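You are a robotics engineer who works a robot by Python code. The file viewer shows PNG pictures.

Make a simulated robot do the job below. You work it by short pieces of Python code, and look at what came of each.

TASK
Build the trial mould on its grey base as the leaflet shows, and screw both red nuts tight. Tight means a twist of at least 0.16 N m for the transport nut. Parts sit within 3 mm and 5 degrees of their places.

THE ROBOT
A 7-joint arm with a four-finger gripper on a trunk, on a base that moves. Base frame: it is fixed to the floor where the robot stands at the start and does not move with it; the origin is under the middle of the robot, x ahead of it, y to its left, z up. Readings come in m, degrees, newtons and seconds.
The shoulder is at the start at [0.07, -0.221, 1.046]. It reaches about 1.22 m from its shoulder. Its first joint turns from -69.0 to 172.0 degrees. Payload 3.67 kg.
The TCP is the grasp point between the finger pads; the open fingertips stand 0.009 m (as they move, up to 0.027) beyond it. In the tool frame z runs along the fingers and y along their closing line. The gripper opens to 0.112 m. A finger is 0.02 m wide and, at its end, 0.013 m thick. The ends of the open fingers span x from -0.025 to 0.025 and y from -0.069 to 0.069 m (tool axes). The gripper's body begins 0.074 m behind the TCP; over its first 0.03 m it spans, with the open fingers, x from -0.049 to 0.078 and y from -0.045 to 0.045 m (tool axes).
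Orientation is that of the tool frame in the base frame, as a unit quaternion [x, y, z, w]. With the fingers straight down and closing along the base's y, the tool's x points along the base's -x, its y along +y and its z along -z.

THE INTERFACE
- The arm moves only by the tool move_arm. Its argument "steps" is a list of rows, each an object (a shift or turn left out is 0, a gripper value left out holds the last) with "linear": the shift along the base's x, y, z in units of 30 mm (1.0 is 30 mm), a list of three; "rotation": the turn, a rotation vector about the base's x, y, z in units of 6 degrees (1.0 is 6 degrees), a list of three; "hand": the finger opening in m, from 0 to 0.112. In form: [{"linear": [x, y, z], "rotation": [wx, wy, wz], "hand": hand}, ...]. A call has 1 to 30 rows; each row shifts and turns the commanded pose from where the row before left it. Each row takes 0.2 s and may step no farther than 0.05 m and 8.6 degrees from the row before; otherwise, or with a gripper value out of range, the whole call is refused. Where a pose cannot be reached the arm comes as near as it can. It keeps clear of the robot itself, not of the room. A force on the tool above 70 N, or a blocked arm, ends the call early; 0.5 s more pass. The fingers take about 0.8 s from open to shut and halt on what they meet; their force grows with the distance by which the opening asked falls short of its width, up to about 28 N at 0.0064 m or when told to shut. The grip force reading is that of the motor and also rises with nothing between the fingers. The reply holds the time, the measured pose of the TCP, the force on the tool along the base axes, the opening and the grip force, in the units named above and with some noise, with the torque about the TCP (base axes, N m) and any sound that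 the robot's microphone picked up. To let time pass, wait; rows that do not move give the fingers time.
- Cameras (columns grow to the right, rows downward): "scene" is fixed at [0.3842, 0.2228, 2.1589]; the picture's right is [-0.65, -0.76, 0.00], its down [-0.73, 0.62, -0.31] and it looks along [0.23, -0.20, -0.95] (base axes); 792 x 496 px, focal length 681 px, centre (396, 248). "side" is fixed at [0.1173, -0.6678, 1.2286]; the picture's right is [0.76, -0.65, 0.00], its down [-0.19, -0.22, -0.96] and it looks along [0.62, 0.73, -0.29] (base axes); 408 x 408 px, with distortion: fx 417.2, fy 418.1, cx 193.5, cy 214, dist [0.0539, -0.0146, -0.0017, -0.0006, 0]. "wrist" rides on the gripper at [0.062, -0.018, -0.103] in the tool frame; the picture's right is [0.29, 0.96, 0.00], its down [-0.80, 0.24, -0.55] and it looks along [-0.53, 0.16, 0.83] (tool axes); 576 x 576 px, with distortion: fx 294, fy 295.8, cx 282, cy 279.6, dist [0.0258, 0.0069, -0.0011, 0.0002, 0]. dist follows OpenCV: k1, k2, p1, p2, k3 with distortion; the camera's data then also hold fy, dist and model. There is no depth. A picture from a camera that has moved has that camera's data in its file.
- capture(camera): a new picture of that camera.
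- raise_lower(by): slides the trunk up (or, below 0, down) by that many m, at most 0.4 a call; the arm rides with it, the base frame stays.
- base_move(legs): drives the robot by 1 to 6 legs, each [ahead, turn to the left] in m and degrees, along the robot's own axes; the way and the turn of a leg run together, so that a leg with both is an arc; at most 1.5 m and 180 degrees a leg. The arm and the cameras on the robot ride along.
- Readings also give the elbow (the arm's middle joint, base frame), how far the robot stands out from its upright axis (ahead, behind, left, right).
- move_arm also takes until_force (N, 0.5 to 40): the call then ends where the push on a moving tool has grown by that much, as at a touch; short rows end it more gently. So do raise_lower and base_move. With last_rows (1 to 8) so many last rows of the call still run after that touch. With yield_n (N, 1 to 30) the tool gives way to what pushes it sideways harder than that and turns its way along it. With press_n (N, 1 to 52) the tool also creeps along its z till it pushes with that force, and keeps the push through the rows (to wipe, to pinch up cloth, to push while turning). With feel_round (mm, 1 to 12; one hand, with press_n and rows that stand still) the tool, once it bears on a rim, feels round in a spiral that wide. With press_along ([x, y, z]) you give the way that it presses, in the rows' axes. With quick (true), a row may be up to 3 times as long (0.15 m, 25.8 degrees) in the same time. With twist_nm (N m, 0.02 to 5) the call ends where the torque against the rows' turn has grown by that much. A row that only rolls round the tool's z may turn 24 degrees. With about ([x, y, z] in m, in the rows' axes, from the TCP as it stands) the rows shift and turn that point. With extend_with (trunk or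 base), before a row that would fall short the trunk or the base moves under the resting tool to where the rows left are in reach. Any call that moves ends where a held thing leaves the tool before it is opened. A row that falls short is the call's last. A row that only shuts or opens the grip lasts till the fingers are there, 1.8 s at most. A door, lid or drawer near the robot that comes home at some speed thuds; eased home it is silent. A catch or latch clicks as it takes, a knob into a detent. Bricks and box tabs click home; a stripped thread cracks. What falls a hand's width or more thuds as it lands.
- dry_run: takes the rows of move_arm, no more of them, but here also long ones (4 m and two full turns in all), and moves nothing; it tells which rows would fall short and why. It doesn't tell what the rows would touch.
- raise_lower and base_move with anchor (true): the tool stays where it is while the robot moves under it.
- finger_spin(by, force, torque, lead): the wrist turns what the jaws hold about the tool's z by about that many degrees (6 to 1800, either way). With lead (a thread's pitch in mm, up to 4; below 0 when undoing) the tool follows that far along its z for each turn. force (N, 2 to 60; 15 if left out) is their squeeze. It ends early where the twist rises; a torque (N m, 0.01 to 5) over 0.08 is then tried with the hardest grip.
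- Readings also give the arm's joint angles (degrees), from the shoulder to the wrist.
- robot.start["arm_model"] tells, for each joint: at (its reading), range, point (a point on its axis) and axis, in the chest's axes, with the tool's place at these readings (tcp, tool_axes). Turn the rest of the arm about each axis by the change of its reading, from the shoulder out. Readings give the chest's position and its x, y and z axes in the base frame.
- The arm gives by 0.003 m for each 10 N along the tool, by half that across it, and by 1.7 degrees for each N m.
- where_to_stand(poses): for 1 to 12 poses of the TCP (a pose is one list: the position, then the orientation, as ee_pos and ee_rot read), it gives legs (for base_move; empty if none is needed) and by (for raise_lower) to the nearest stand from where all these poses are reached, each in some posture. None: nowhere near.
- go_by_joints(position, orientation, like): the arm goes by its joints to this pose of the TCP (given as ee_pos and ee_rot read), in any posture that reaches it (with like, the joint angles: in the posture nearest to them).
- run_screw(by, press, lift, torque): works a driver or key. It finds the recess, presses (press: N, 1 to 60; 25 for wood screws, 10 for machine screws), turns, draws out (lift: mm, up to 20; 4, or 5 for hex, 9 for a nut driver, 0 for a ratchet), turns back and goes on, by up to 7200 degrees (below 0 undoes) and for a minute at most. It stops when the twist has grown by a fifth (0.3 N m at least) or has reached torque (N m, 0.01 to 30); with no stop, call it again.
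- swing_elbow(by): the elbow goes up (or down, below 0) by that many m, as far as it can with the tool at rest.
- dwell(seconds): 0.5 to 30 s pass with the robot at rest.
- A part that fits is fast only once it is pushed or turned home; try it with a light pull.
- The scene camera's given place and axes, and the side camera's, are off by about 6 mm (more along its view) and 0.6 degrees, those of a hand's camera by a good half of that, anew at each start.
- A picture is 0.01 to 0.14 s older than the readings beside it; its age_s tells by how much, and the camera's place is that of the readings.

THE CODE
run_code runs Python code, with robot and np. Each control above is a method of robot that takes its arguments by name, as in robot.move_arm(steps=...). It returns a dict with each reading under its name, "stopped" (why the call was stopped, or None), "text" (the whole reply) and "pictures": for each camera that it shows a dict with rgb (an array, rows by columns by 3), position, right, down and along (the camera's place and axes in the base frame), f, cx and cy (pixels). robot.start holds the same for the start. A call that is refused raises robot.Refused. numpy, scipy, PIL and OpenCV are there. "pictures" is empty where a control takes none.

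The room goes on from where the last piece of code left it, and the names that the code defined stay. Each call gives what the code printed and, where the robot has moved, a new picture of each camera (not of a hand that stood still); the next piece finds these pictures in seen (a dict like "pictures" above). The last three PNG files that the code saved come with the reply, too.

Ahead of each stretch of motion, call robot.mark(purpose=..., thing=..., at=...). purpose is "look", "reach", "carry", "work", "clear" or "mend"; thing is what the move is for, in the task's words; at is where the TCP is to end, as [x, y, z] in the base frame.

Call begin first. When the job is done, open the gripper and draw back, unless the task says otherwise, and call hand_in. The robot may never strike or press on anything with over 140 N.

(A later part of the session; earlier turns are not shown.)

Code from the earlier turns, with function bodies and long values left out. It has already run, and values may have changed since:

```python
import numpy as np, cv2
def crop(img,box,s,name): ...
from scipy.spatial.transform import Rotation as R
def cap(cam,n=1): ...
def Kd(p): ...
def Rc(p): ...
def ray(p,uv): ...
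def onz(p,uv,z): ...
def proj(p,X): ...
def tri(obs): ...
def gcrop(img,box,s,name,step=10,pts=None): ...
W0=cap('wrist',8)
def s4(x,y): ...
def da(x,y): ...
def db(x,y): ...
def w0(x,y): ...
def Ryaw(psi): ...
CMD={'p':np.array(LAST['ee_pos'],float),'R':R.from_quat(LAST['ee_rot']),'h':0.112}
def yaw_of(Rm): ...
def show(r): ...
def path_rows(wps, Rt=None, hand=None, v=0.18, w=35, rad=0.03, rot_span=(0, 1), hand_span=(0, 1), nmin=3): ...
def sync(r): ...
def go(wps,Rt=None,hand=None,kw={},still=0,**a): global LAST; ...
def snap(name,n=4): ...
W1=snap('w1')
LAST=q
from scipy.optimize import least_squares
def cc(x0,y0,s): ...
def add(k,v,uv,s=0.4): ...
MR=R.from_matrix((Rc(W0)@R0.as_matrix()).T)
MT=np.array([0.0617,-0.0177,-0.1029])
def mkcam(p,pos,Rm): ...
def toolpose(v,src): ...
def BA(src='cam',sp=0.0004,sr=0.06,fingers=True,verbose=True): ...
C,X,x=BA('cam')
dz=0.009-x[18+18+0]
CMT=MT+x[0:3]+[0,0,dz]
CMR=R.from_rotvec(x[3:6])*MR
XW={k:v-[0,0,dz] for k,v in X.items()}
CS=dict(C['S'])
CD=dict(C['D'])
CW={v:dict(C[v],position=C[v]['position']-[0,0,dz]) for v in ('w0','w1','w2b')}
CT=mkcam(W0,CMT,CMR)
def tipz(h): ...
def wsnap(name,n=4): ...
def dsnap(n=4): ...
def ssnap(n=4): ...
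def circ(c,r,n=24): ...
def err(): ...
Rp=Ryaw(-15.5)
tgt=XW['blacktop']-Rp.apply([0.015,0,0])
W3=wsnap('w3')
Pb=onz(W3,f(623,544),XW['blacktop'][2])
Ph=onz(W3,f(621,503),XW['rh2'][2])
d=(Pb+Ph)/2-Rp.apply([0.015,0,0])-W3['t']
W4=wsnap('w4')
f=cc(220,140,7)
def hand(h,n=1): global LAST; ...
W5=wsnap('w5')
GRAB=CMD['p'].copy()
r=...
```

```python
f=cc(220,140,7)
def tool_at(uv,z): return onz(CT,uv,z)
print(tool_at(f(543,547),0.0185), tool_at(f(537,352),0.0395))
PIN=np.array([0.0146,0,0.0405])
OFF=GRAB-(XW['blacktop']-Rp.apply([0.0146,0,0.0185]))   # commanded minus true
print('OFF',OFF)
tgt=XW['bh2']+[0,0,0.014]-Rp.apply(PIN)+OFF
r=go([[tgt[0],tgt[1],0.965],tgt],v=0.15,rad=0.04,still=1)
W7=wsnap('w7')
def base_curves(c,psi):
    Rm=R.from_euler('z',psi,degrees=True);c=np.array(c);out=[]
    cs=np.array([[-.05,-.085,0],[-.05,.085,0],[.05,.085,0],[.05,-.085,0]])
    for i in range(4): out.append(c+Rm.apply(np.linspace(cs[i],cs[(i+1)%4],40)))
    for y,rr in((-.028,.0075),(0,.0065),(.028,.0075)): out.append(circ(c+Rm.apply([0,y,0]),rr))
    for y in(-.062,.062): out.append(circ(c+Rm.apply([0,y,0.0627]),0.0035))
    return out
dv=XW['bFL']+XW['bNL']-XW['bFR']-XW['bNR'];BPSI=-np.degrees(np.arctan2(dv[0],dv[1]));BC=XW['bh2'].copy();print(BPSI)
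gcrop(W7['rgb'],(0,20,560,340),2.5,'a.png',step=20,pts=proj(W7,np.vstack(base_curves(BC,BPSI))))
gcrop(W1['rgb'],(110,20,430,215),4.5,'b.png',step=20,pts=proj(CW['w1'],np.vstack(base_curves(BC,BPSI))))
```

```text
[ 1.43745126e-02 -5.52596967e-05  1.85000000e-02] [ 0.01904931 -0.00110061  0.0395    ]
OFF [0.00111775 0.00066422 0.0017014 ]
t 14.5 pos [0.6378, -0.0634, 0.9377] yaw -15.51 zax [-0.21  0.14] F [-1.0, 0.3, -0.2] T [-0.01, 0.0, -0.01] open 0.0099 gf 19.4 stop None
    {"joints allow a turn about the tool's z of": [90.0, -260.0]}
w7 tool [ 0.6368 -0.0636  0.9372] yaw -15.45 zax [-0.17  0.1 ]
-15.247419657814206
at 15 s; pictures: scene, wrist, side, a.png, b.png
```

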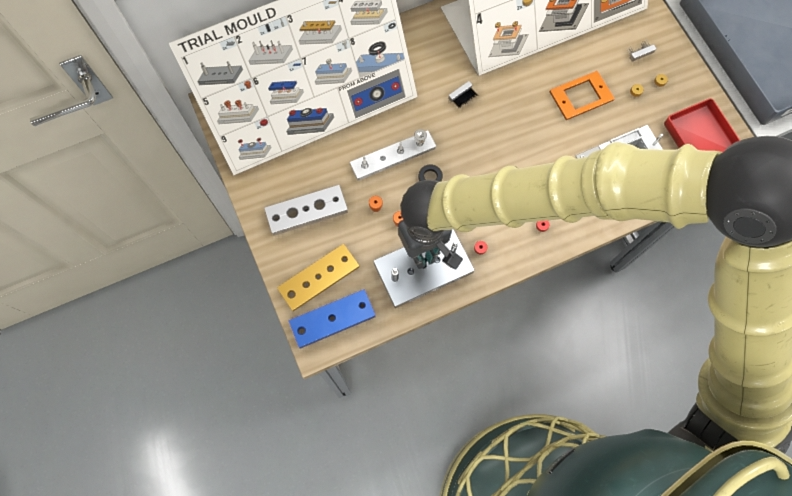

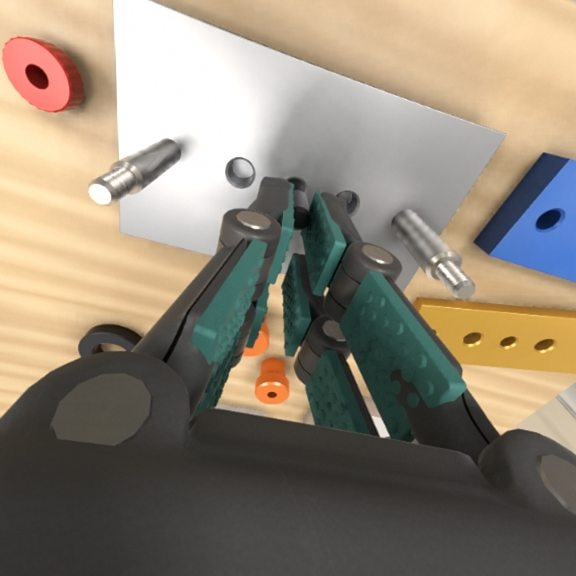

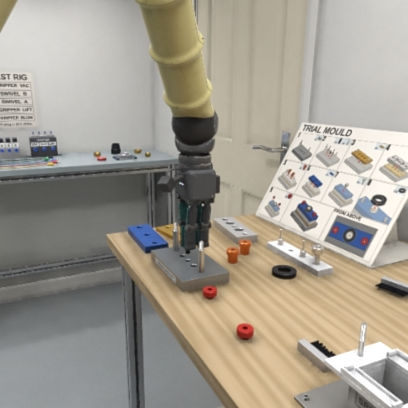

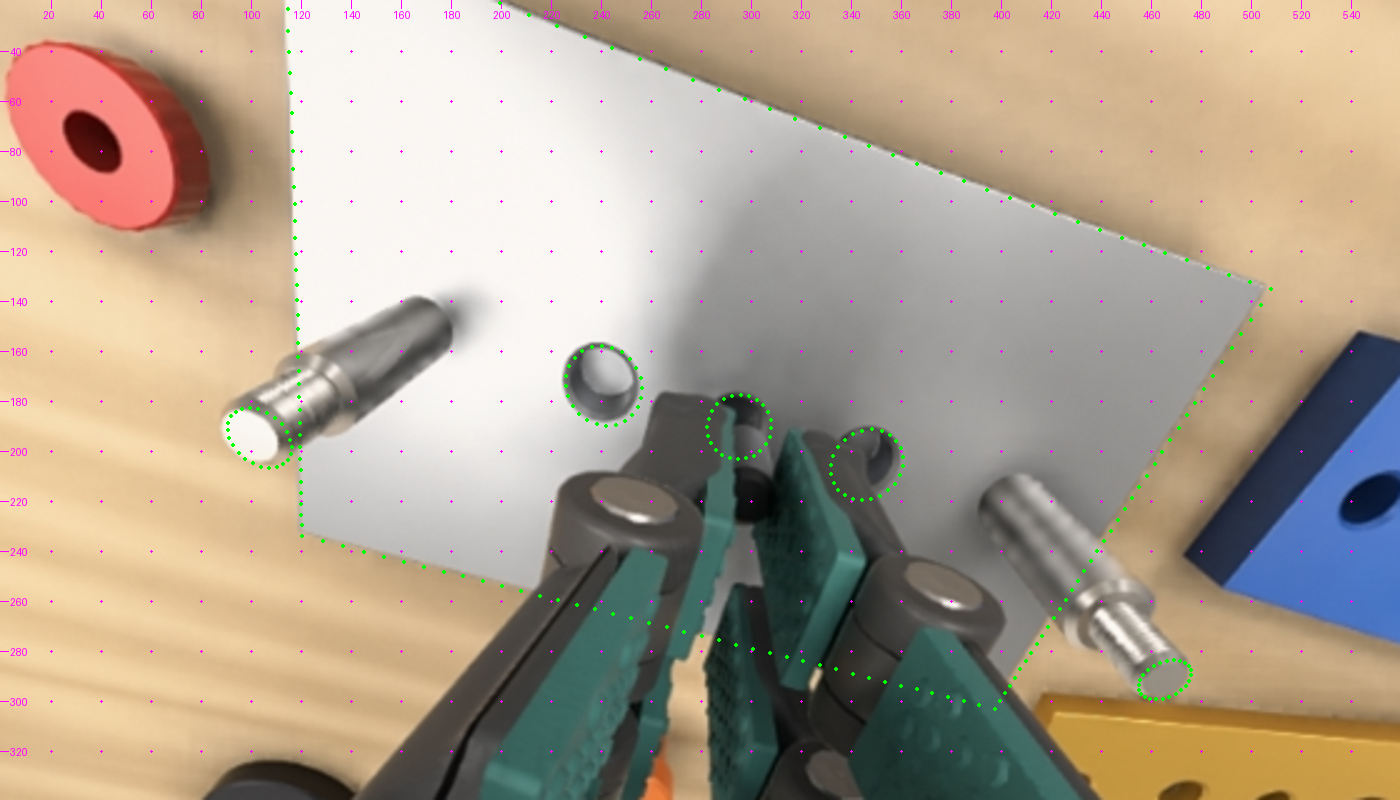

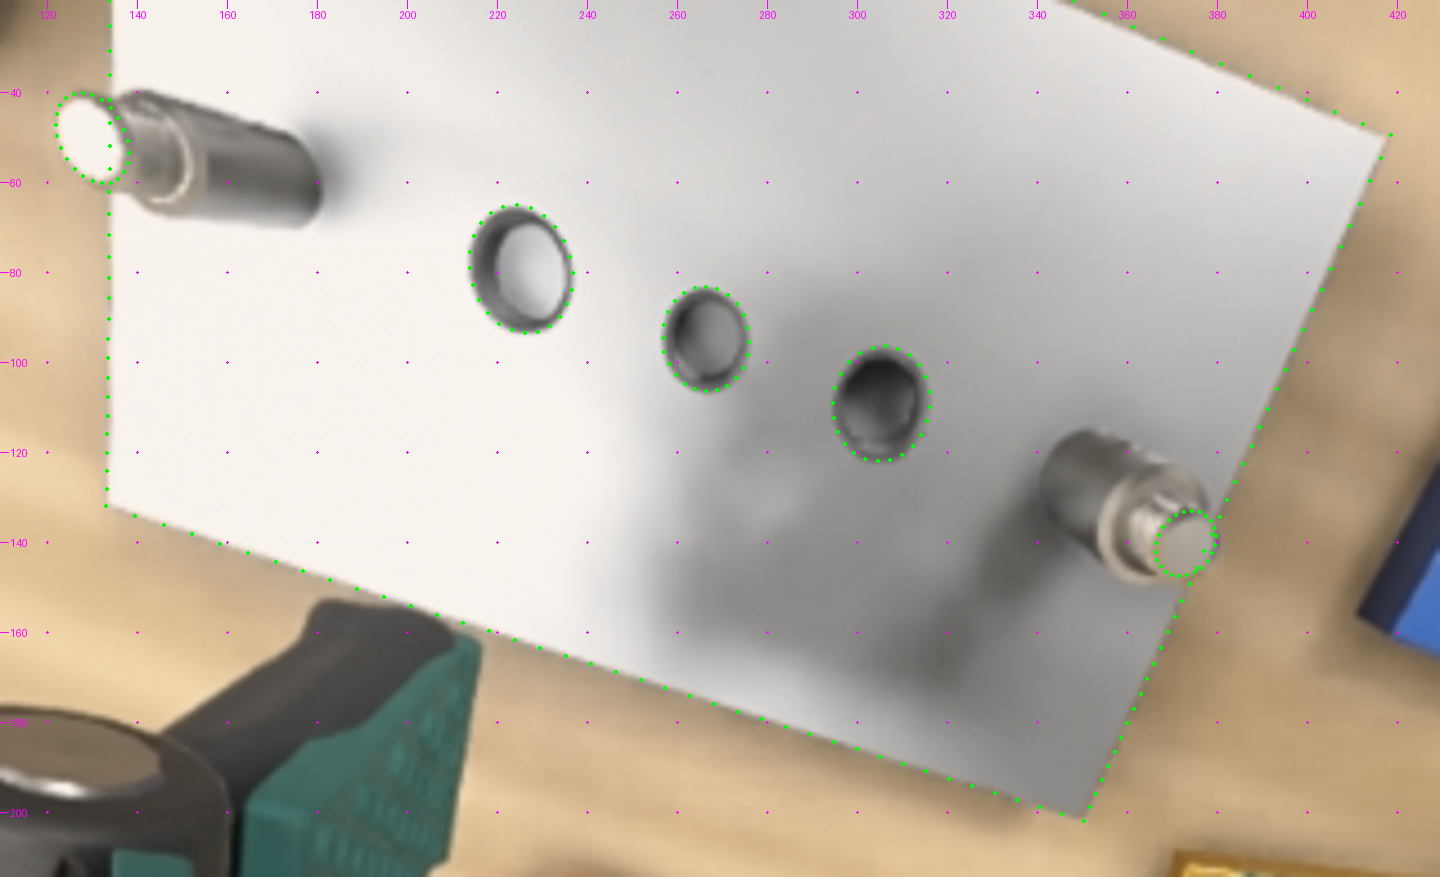

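```python
from scipy.ndimage import map_coordinates, gaussian_filter, binary_dilation
def gmask(rgb):
    a=rgb.astype(float);m=((a[...,1]-a[...,0]>12)&(a[...,1]>=a[...,2]-2))
    dark=(a.max(2)<125)&(a.max(2)-a.min(2)<28)
    from scipy.ndimage import label,binary_opening
    l,n=label(binary_opening(m|dark,iterations=2));return binary_dilation(l==l[560,288],iterations=3)
def edgefit(cams,model,p0,prior=None,ranges=(4,3,2),thr=5,mask=True,verbose=True):
    if isinstance(cams,dict): cams=[cams]
    p=np.array(p0,float);p0=p.copy()
    ims=[[gaussian_filter(c['rgb'][...,k].astype(float),0.6) for k in range(3)] for c in cams]
    ms=[gmask(c['rgb']) if (mask and c['rgb'].shape[0]==576) else np.zeros(c['rgb'].shape[:2],bool) for c in cams]
    for rg in ranges:
        dat=[]
        for c,im,m in zip(cams,ims,ms):
            U=[proj(c,cu) for cu in model(p)];T=np.vstack([np.gradient(u,axis=0) for u in U]);U=np.vstack(U)
            N=np.c_[-T[:,1],T[:,0]];N/=np.linalg.norm(N,axis=1)[:,None]+1e-12
            h,w=m.shape;ok=(U[:,0]>4)&(U[:,0]<w-5)&(U[:,1]>4)&(U[:,1]<h-5)
            ok&=~m[np.clip(U[:,1],0,h-1).astype(int),np.clip(U[:,0],0,w-1).astype(int)]
            s=np.arange(-rg-0.5,rg+0.51,0.1);Q=U[:,None]+N[:,None]*s[None,:,None]
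            pr=np.stack([map_coordinates(i,[Q[...,1],Q[...,0]],order=3,mode='nearest') for i in im],-1)
            g=np.linalg.norm(pr[:,10:]-pr[:,:-10],axis=2);j=g.argmax(1);ok&=(g.max(1)>thr)&(j>0)&(j<g.shape[1]-1)
            dat.append((c,ok,N,U+N*s[5:-5][j][:,None]))
        def res(q):
            M=np.vstack(model(q));o=[(((proj(c,M)-E)*N).sum(1))[ok]/0.4 for c,ok,N,E in dat]
            if prior is not None:o.append((q-p0)/np.array(prior))
            return np.concatenate(o)
        so=least_squares(res,p,loss='cauchy',x_scale='jac');p=so.x
    if verbose: print('edgefit n',len(so.fun),'inl',(abs(so.fun)<1.5).sum(),'med px %.2f'%(np.median(abs(so.fun))*0.4),p.round(4))
    return p
def base_curves(c,psi,a=0.04975,b=0.0848):
    Rm=R.from_euler('z',psi,degrees=True);c=np.array(c);out=[]
    cs=np.array([[-a,-b,0],[-a,b,0],[a,b,0],[a,-b,0]])
    for i in range(4): out.append(c+Rm.apply(np.linspace(cs[i],cs[(i+1)%4],30)[1:-1]))
    for y,rr in((-.028,.0072),(0,.0062),(.028,.0072)): out.append(circ(c+Rm.apply([0,y,0]),rr,30))
    return out
pb=edgefit(CW['w1'],lambda p:base_curves(p[:3],p[3],p[4],p[5]),np.r_[BC,BPSI,0.05,0.085])
pb=edgefit(W7,lambda p:base_curves(p[:3],p[3]),np.r_[BC,BPSI])
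d=pb[:3]-(W7['t']+W7['Rt'].apply([0.0145,0,0.0405]));print(d)
assert np.linalg.norm(d[:2])<0.002
p0=CMD['p'].copy()
r=go([p0+[d[0],d[1],-0.008],p0+d+[0,0,-0.014]],v=0.015,rad=0.003,kw=dict(until_force=4))
print(r['text'])
W8=wsnap('w8');pb=edgefit(W8,lambda p:base_curves(p[:3],p[3]),np.r_[BC,BPSI]);print(W8['Rt'].inv().apply(pb[:3]-W8['t']))
gcrop(W8['rgb'],(220,140,400,280),7,'a.png')
gcrop(dsnap()['rgb'],(145,205,235,295),10,'b.png')
```

```text
edgefit n 174 inl 154 med px 0.20 [  0.6232  -0.0592   0.8832 -15.2729   0.0494   0.0842]
edgefit n 109 inl 92 med px 0.21 [  0.6224  -0.0597   0.8817 -15.1464]
[-2.82514580e-04  8.59644340e-06 -1.50127398e-02]
t 17.9 pos [0.6381, -0.0629, 0.9112] yaw -15.63 zax [0.02 0.11] F [-0.3, 0.5, 0.5] T [0.0, -0.02, -0.01] open 0.0099 gf 19.8 stop stopped in row 13: the force on the tool changed by as much as was asked; the commanded pose now lies on the row's line, as far along as the tool got
    {"joints allow a turn about the tool's z of": [90.0, -260.0], 'stopped in row 13': "the force on the tool changed by as much as was asked; the commanded pose now lies on the row's line, as far along as the tool got"}
time_s: 17.9
ee_pos: [0.6381, -0.0629, 0.9112]
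ee_rot: [0.136, 0.991, 0.001, 0.0]
ft_force: [-0.3, 0.5, 0.5]
wrist_torque: [0.0, -0.02, -0.01]
opening: 0.0099
gripper_force: 19.8
joint angles: [150.2, 3.6, 21.8, 115.6, -21.6, -39.4, 50.1]
elbow: [0.355, -0.2411, 1.4815]
joints allow a turn about the tool's z of: [90.0, -260.0]
trunk travel left (down, up): [-0.494, 0.346]
robot x, y, heading: [0.0016, 0.003, -0.1]
stands out: [0.709, 0.28, 0.3, 0.319]
chest position: [-0.0015, -0.0003, 1.0471]
chest axes: [[1.0, 0.0, -0.0001], [0.0, 1.0, 0.0002], [0.0001, -0.0002, 1.0]]
stopped in row 13: the force on the tool changed by as much as was asked; the commanded pose now lies on the row's line, as far along as the tool got
w8 tool [ 0.6368 -0.0633  0.9097] yaw -15.60 zax [0.02 0.17]
edgefit n 79 inl 67 med px 0.19 [  0.6231  -0.0593   0.8817 -15.3119]
[0.01431433 0.00013489 0.02806891]
at 18 s; pictures: scene, wrist, side, a.png, b.png
```

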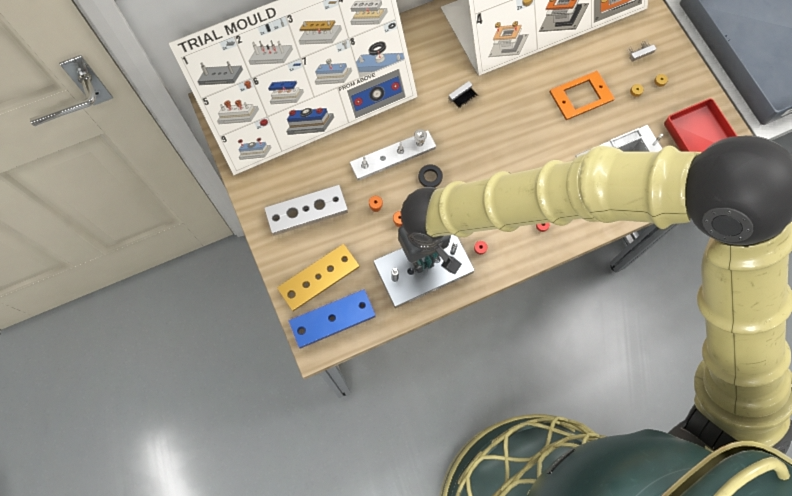

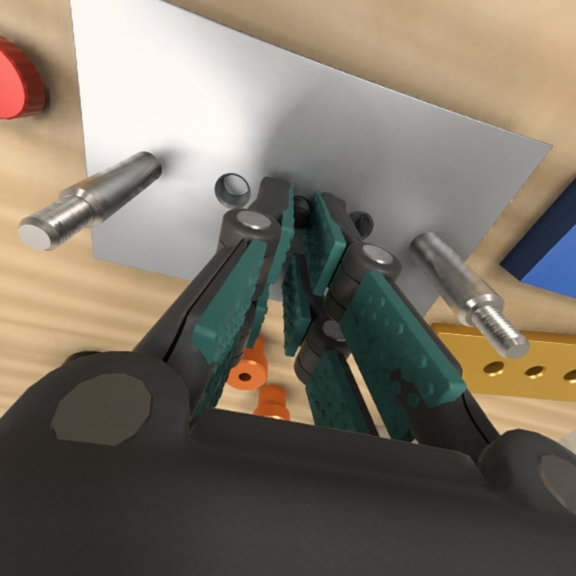

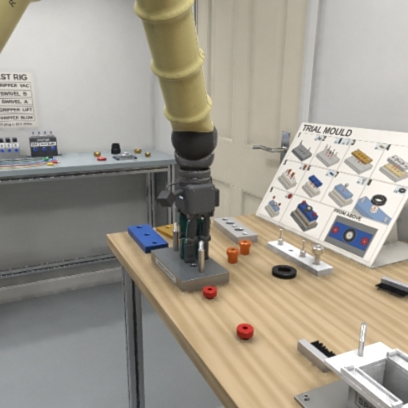

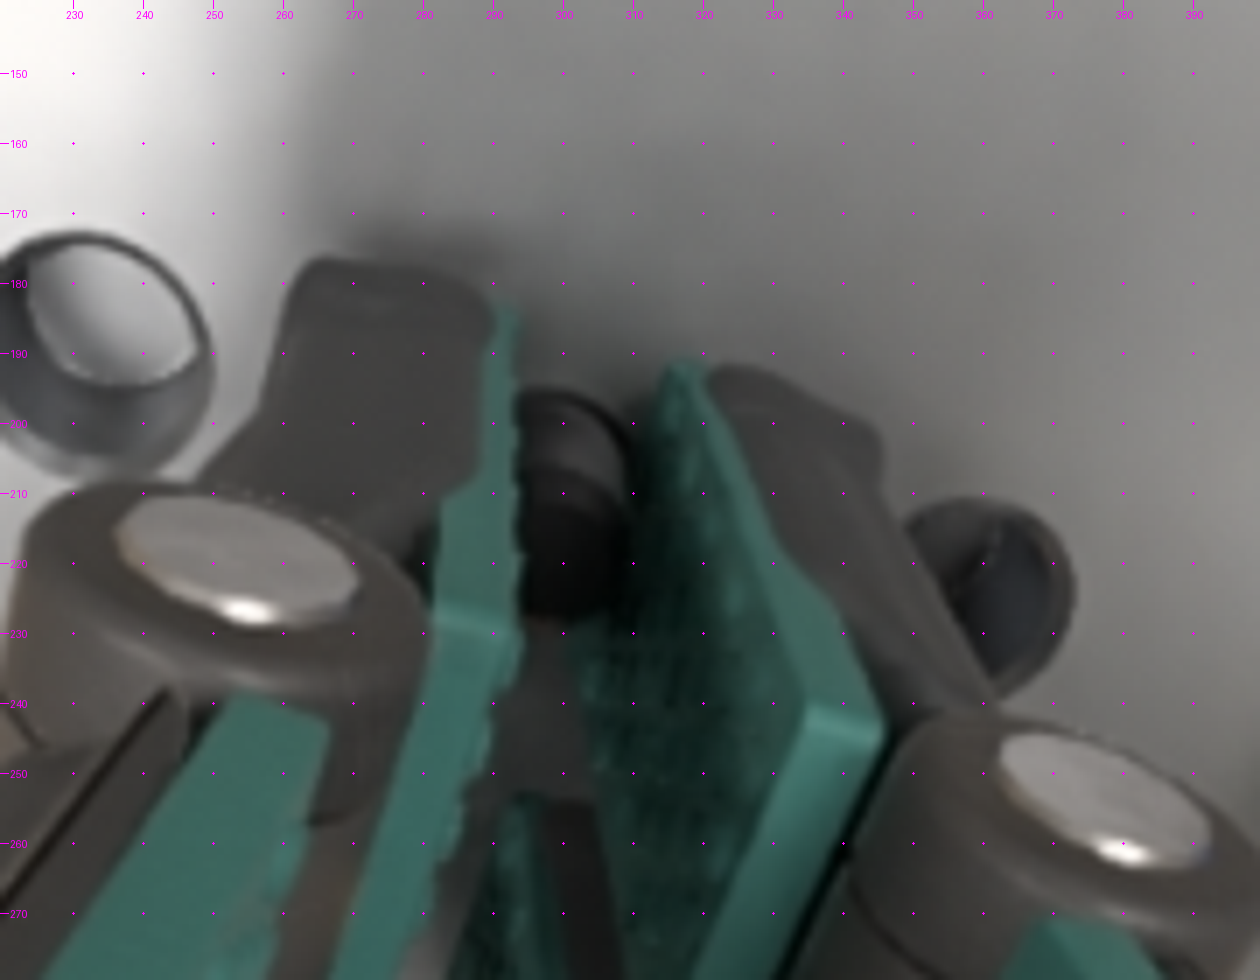

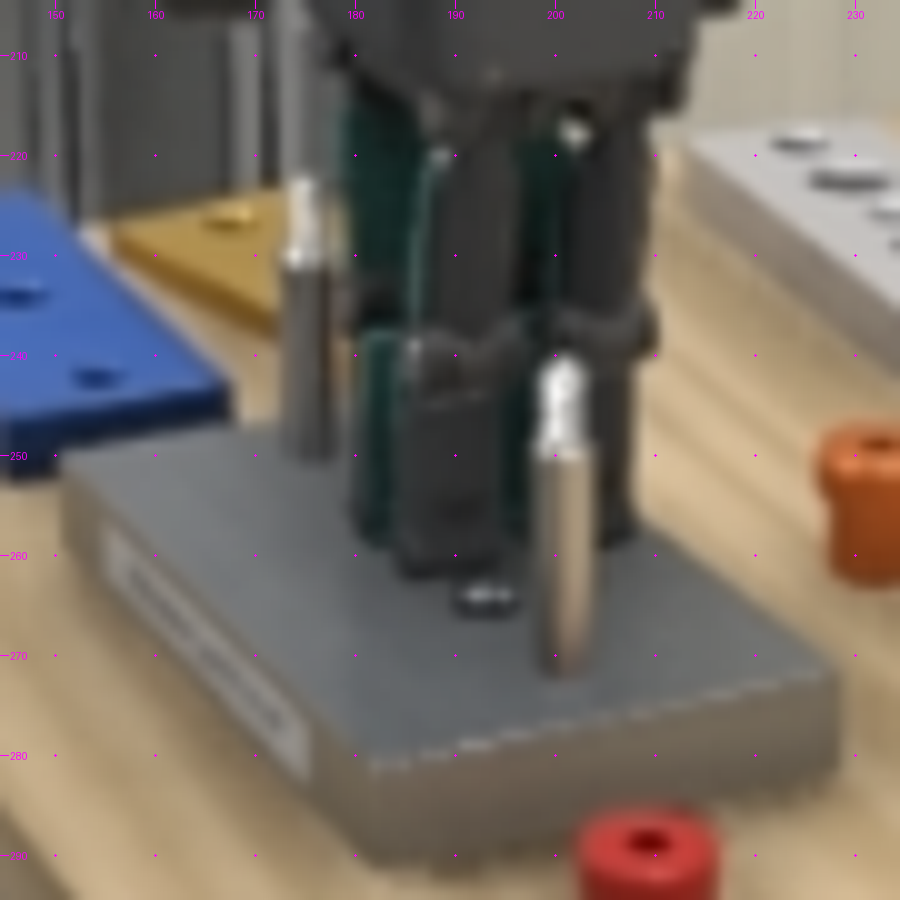

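```python
def onx(c,uv,x):
    v=ray(c,uv);o=c['position'];return o+v*(x-o[0])/v[0]
f=cc(0,0,2.4)
for uv in [(453,505),(600,520),(915,600),(1028,660),(530,500),(970,622)]: print(onx(CT,f(*uv),0.0255).round(4))
CMD['p']=BC-Rp.apply([0.0143,0.0001,0.028])
def sync(r,line=None):
    CMD['p']=np.array([CMD['p'][0],CMD['p'][1],r['ee_pos'][2]])
robot.mark(purpose='clear',thing='black pin',at=(CMD['p']+[0,0,0.04]).tolist())
hand(0.019)
P1=(XW['pin1top']+XW['rh1'])/2
tgt=P1-Rp.apply([0.015,0,0]);tgt[2]=0.945
robot.mark(purpose='reach',thing='left core pin',at=[tgt[0],tgt[1],0.917])
r=go([[CMD['p'][0],CMD['p'][1],0.975],[tgt[0],tgt[1],0.975],tgt],v=0.17,rad=0.035,still=1)
W9=wsnap('w9')
gcrop(W9['rgb'],(170,90,450,300),5,'a.png',pts=np.r_[proj(W9,circ(XW['pin1top'],0.0025,12)),proj(W9,circ(XW['rh1'],0.0075)),proj(W9,circ(XW['rh2'],0.0065)),proj(W9,[XW[k] for k in ('pin2top','rNL','rFL')])])
gcrop(dsnap()['rgb'],(145,205,235,295),10,'b.png')
```

```text
[ 0.0255 -0.0331 -0.0267]
[ 0.0255 -0.0187 -0.0202]
[ 0.0255  0.0205 -0.0178]
[ 0.0255  0.0322 -0.026 ]
[ 0.0255 -0.0265 -0.0202]
[ 0.0255  0.0272 -0.0198]
t 18.4 pos [0.6384, -0.0638, 0.9106] yaw -15.63 zax [0.02 0.11] F [-0.2, -0.2, 3.1] T [-0.03, -0.01, 0.02] open 0.0188 gf 0.0 stop None
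    {'mean force': [0.02, 0.16, 1.95], "joints allow a turn about the tool's z of": [90.0, -260.0]}
t 21.6 pos [0.8792, -0.1132, 0.9445] yaw -15.63 zax [0.02 0.11] F [-0.9, -0.3, 0.0] T [0.03, 0.01, -0.03] open 0.0188 gf 0.1 stop None
    {"joints allow a turn about the tool's z of": [140.0, -230.0]}
w9 tool [ 0.8767 -0.113   0.9455] yaw -15.58 zax [-0.07  0.09]
at 22 s; pictures: scene, wrist, side, a.png, b.png
```

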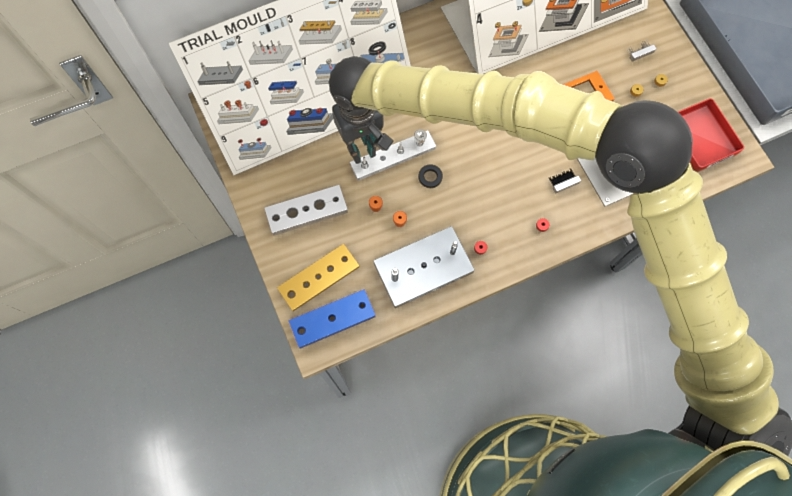

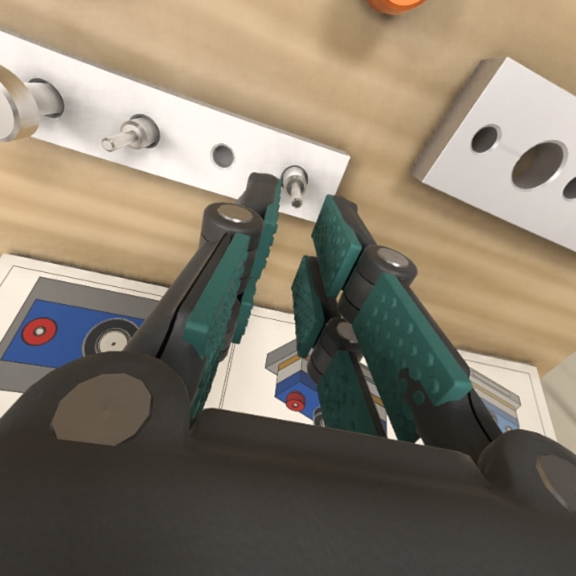

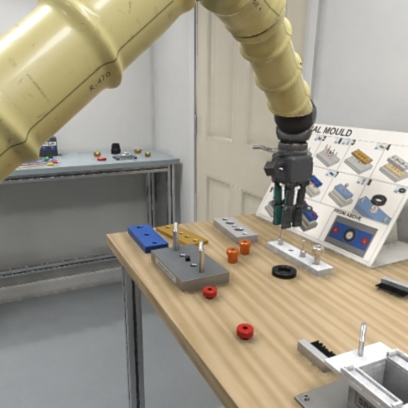

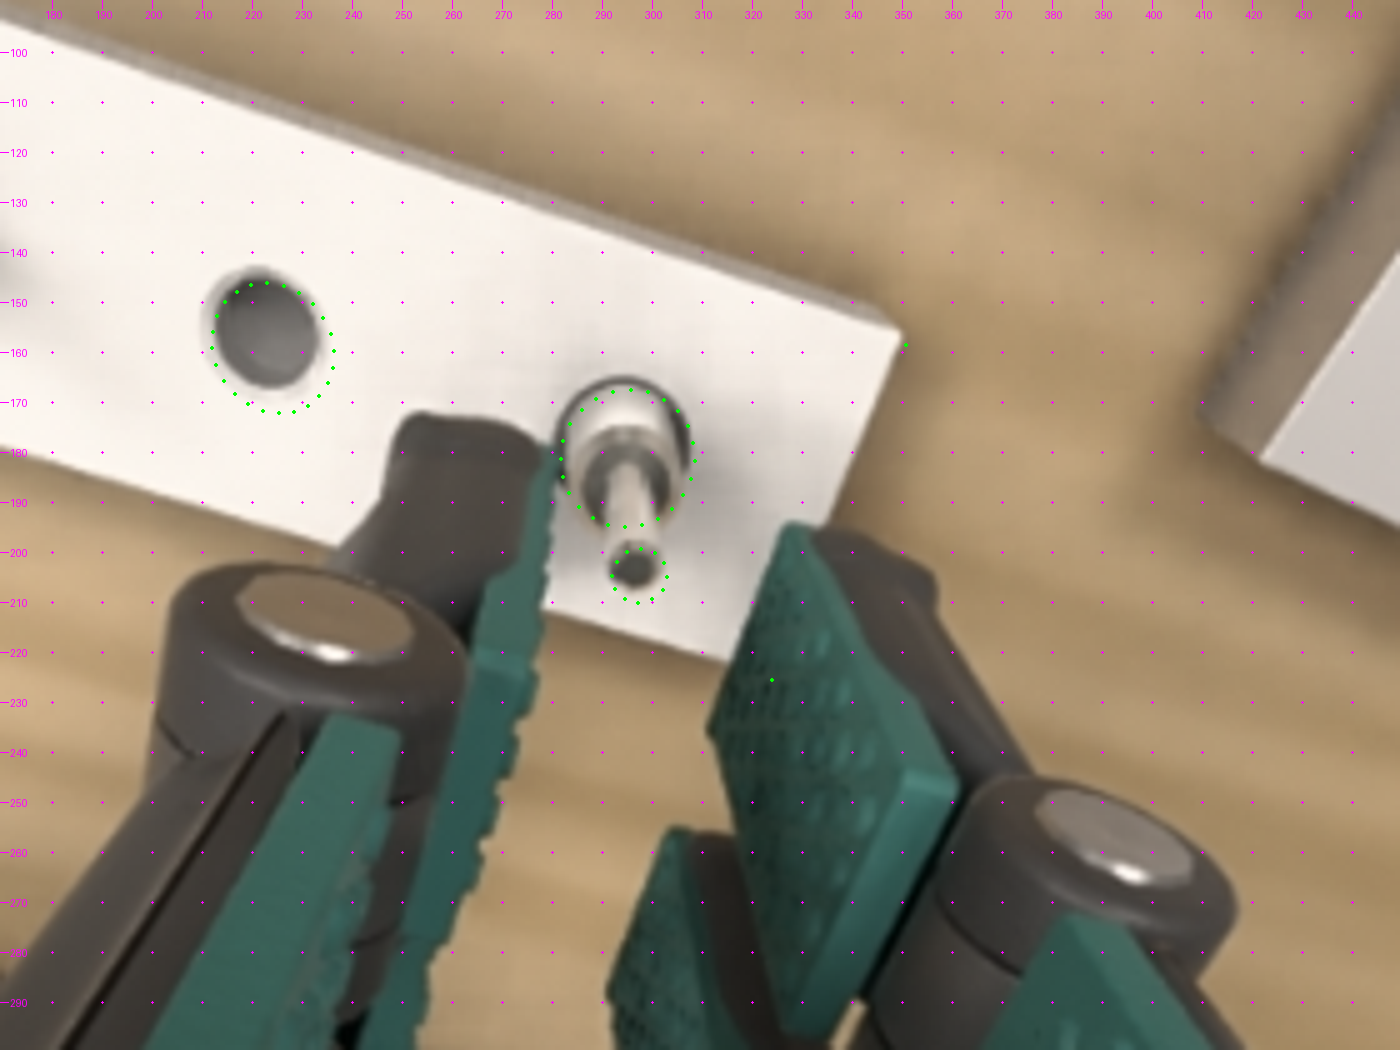

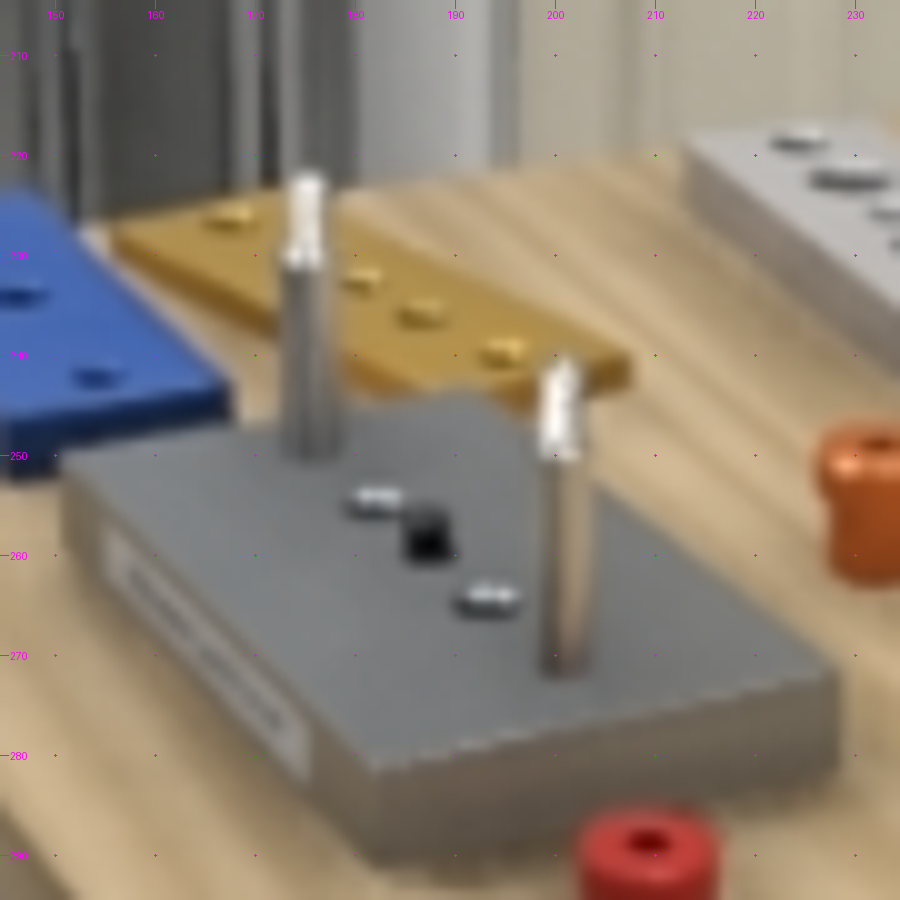

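```python
f=cc(170,90,5)
Pt=onz(W9,f(635,567),XW['pin1top'][2]);Ph=onz(W9,f(624,444),XW['rh1'][2]);print(Pt,Ph)
CMD['p']=W9['t']+(P1-(Pt+Ph)/2);CMD['p'][2]=0.945;print(CMD['p'])
tgt=P1-Rp.apply([0.015,0,0]);tgt[2]=0.9158
r=go([tgt+[0,0,0.015],tgt],hand=0.014,v=0.05,rad=0.005,still=1)
r=hand(0.0)
W10=wsnap('w10');gcrop(W10['rgb'],(220,140,400,280),7,'a.png')
if 0.002<r['opening']<0.008:
    HL=BC+R.from_euler('z',BPSI,degrees=True).apply([0,0.028,0])
    PIN=np.array([0.015,0,0.9158-0.8623])
    tgt=HL+[0,0,0.014]-Rp.apply(PIN)
    robot.mark(purpose='carry',thing='left core pin',at=(tgt-[0,0,0.026]).tolist())
    r=go([[CMD['p'][0],CMD['p'][1],0.99],[tgt[0],tgt[1],0.99],tgt],v=0.13,rad=[0.045,0.03],still=1)
    W11=wsnap('w11');pb=edgefit(W11,lambda p:base_curves(p[:3],p[3]),np.r_[BC,BPSI])
    gcrop(W11['rgb'],(220,140,400,280),7,'b.png',pts=proj(W11,np.vstack(base_curves(pb[:3],pb[3]))))
    gcrop(dsnap()['rgb'],(145,195,235,285),10,'c.png')
```

```text
[ 0.862919   -0.10862386  0.9092297 ] [ 0.86187736 -0.10837973  0.87232399]
[ 0.87796204 -0.11249265  0.945     ]
t 22.6 pos [0.8797, -0.1118, 0.9157] yaw -15.63 zax [-0.1   0.13] F [0.5, -0.8, -0.4] T [0.0, -0.05, 0.02] open 0.0141 gf 0.0 stop None
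    {"joints allow a turn about the tool's z of": [150.0, -230.0]}
t 23.4 pos [0.8799, -0.112, 0.9153] yaw -15.63 zax [-0.1   0.13] F [-0.6, 0.5, 0.0] T [0.02, -0.02, -0.01] open 0.0053 gf 25.8 stop None
    {'mean force': [0.07, -0.21, 0.01], "joints allow a turn about the tool's z of": [150.0, -230.0]}
w10 tool [ 0.8777 -0.1124  0.9157] yaw -15.53 zax [0.02 0.22]
t 27.3 pos [0.6462, -0.0353, 0.9495] yaw -15.63 zax [0.02 0.11] F [0.5, 0.4, -0.3] T [0.01, -0.02, 0.03] open 0.0053 gf 25.9 stop None
    {"joints allow a turn about the tool's z of": [80.0, -260.0]}
w11 tool [ 0.6459 -0.037   0.9496] yaw -15.57 zax [0.04 0.12]
edgefit n 128 inl 114 med px 0.20 [  0.6241  -0.0606   0.882  -15.2563]
at 27 s; pictures: scene, wrist, side, a.png, b.png, c.png
```

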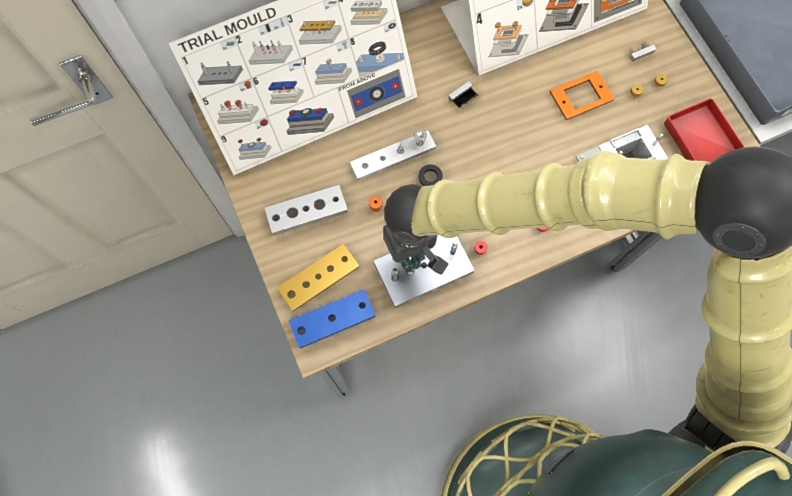

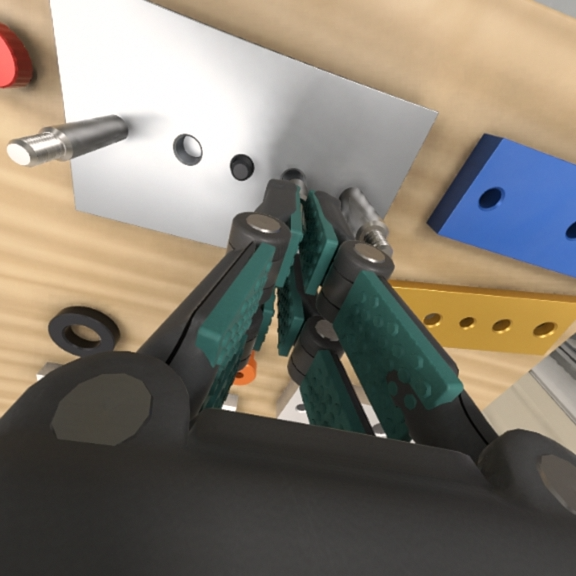

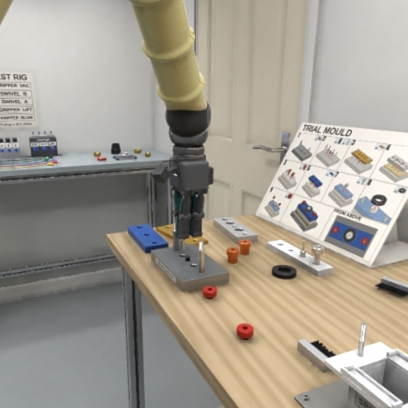

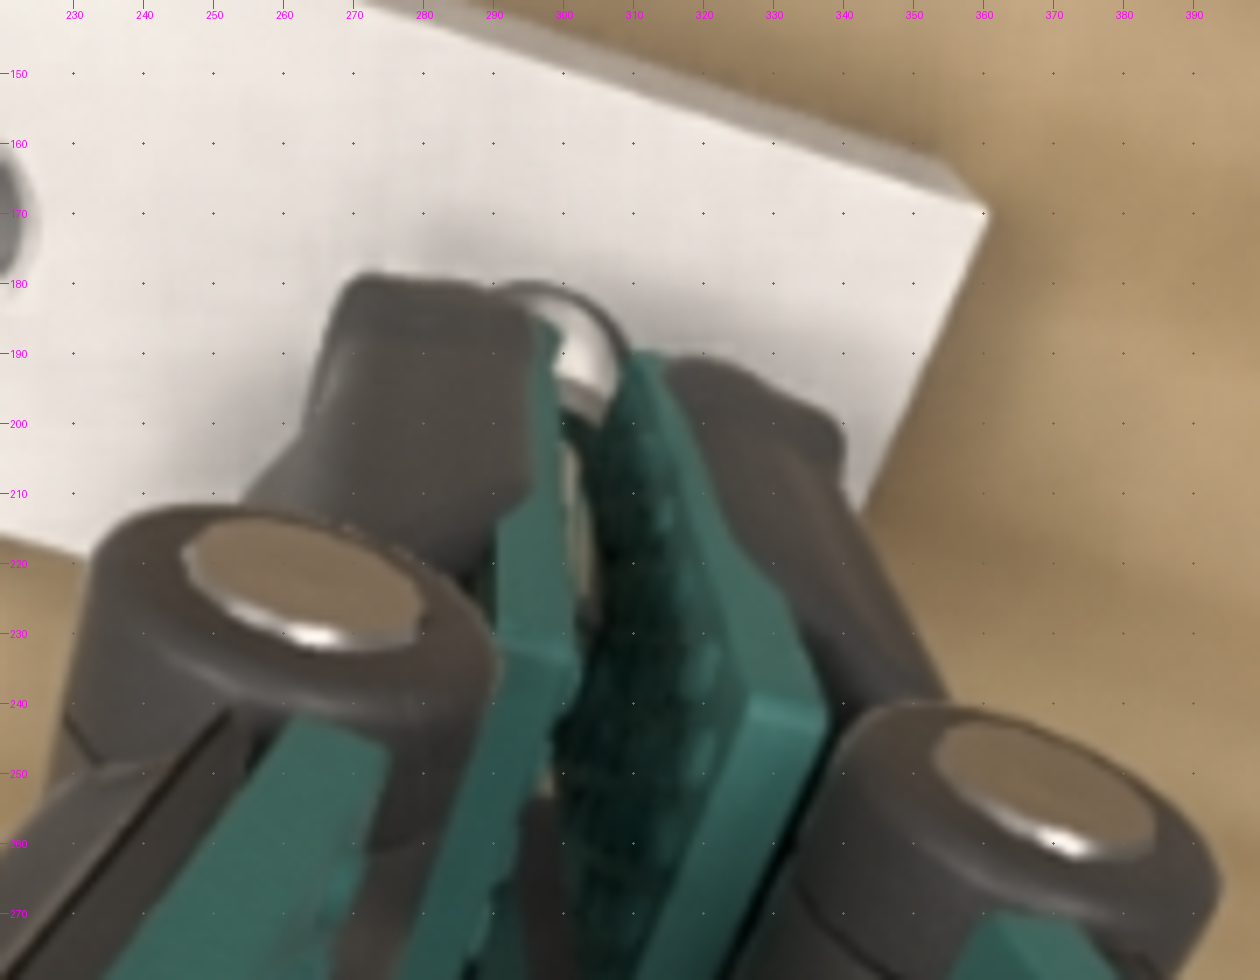

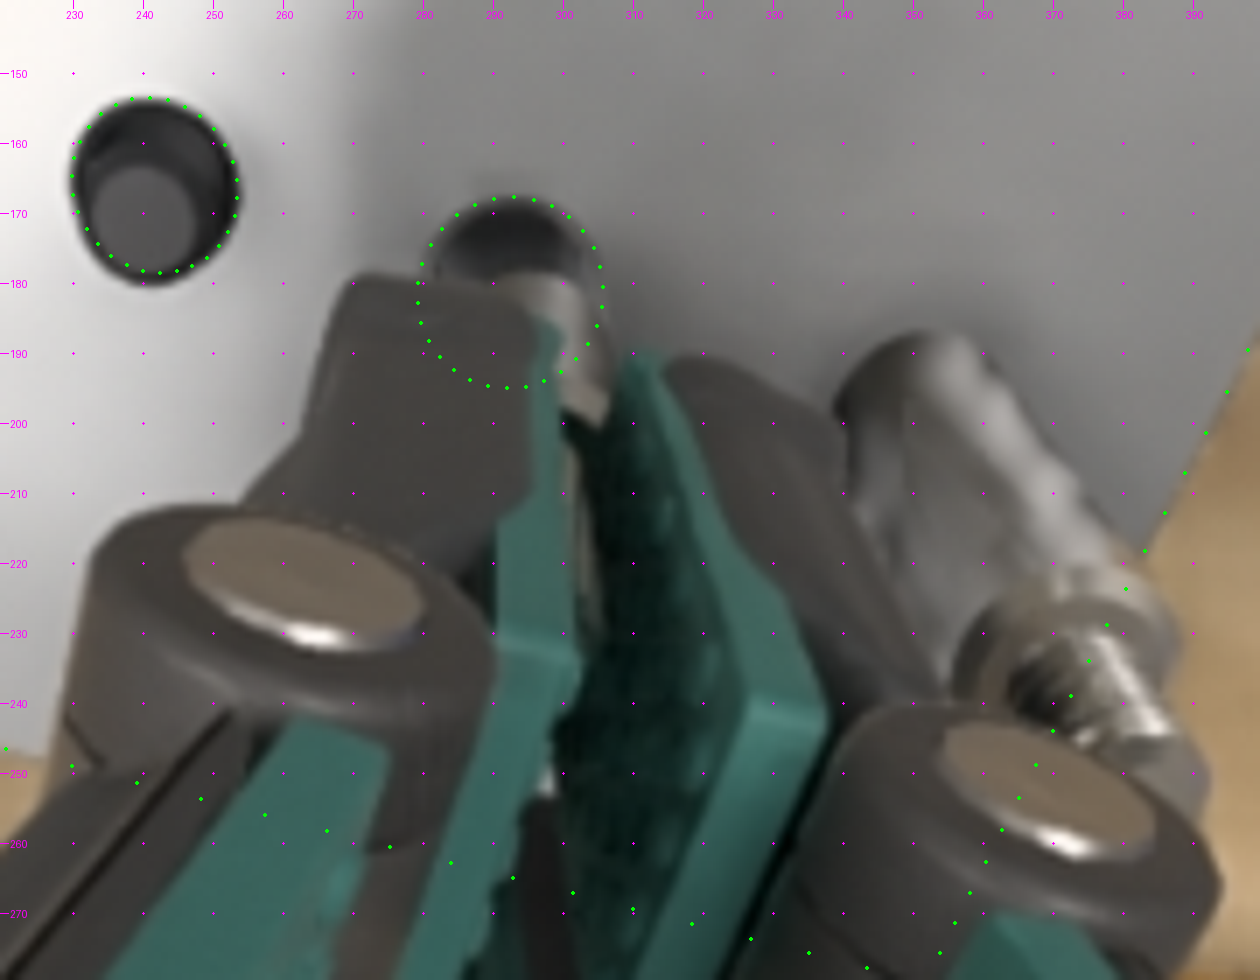

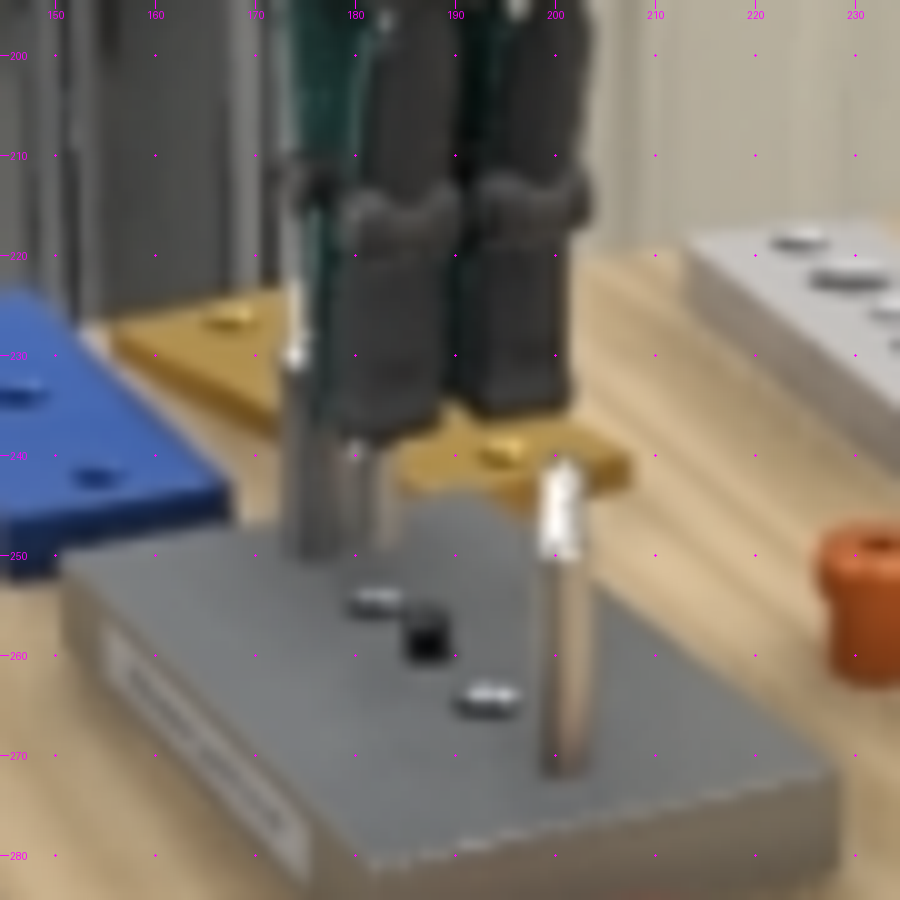

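```python
f=cc(220,140,7)
def centre_from_near(uv,z,rad):
    e=tool_at(uv,z);dn=e-CT['position'];dn[2]=0;return e+dn/np.linalg.norm(dn)*rad
print(centre_from_near(f(530,272),0.0525,0.006),centre_from_near(f(530,281),0.0435,0.0072))
def inbase(pb,y): return pb[:3]+R.from_euler('z',pb[3],degrees=True).apply([0,y,0])
ht=W11['Rt'].inv().apply(inbase(pb,0.028)-W11['t']);print('hole in tool',ht)
pin=centre_from_near(f(530,272),0.0525,0.006);pin[1]=0;pin[2]=0.0535
d=W11['Rt'].apply(ht-pin);print(d)
assert np.linalg.norm(d[:2])<0.0015
CMD['p']=W11['t']+BC-pb[:3]
p0=CMD['p'].copy()
r=go([p0+[d[0],d[1],-0.008],p0+d+[0,0,-0.015]],v=0.015,rad=0.003,kw=dict(until_force=4))
W12=wsnap('w12');pb=edgefit(W12,lambda p:base_curves(p[:3],p[3]),np.r_[BC,BPSI]);print(W12['Rt'].inv().apply(inbase(pb,0.028)-W12['t']))
gcrop(W12['rgb'],(220,140,440,310),6,'a.png')
gcrop(dsnap()['rgb'],(145,205,235,295),10,'b.png')
```

```text
[0.01512822 0.00103317 0.0525    ] [0.01568967 0.00066224 0.0435    ]
hole in tool [ 0.01476184 -0.00071996  0.06763849]
[ 0.00016849 -0.0007621  -0.01414002]
t 29.6 pos [0.6478, -0.0362, 0.9339] yaw -15.63 zax [-0.1   0.13] F [-0.5, 0.5, -0.9] T [-0.02, 0.01, -0.01] open 0.0053 gf 25.4 stop stopped in row 9: the force on the tool changed by as much as was asked; the commanded pose now lies on the row's line, as far along as the tool got
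    {"joints allow a turn about the tool's z of": [80.0, -260.0], 'stopped in row 9': "the force on the tool changed by as much as was asked; the commanded pose now lies on the row's line, as far along as the tool got"}
w12 tool [ 0.6454 -0.0362  0.9332] yaw -15.56 zax [0.06 0.14]
edgefit n 122 inl 100 med px 0.20 [  0.6231  -0.0594   0.8816 -15.2251]
[ 0.01542734 -0.00037026  0.05158698]
at 30 s; pictures: scene, wrist, side, a.png, b.png
```

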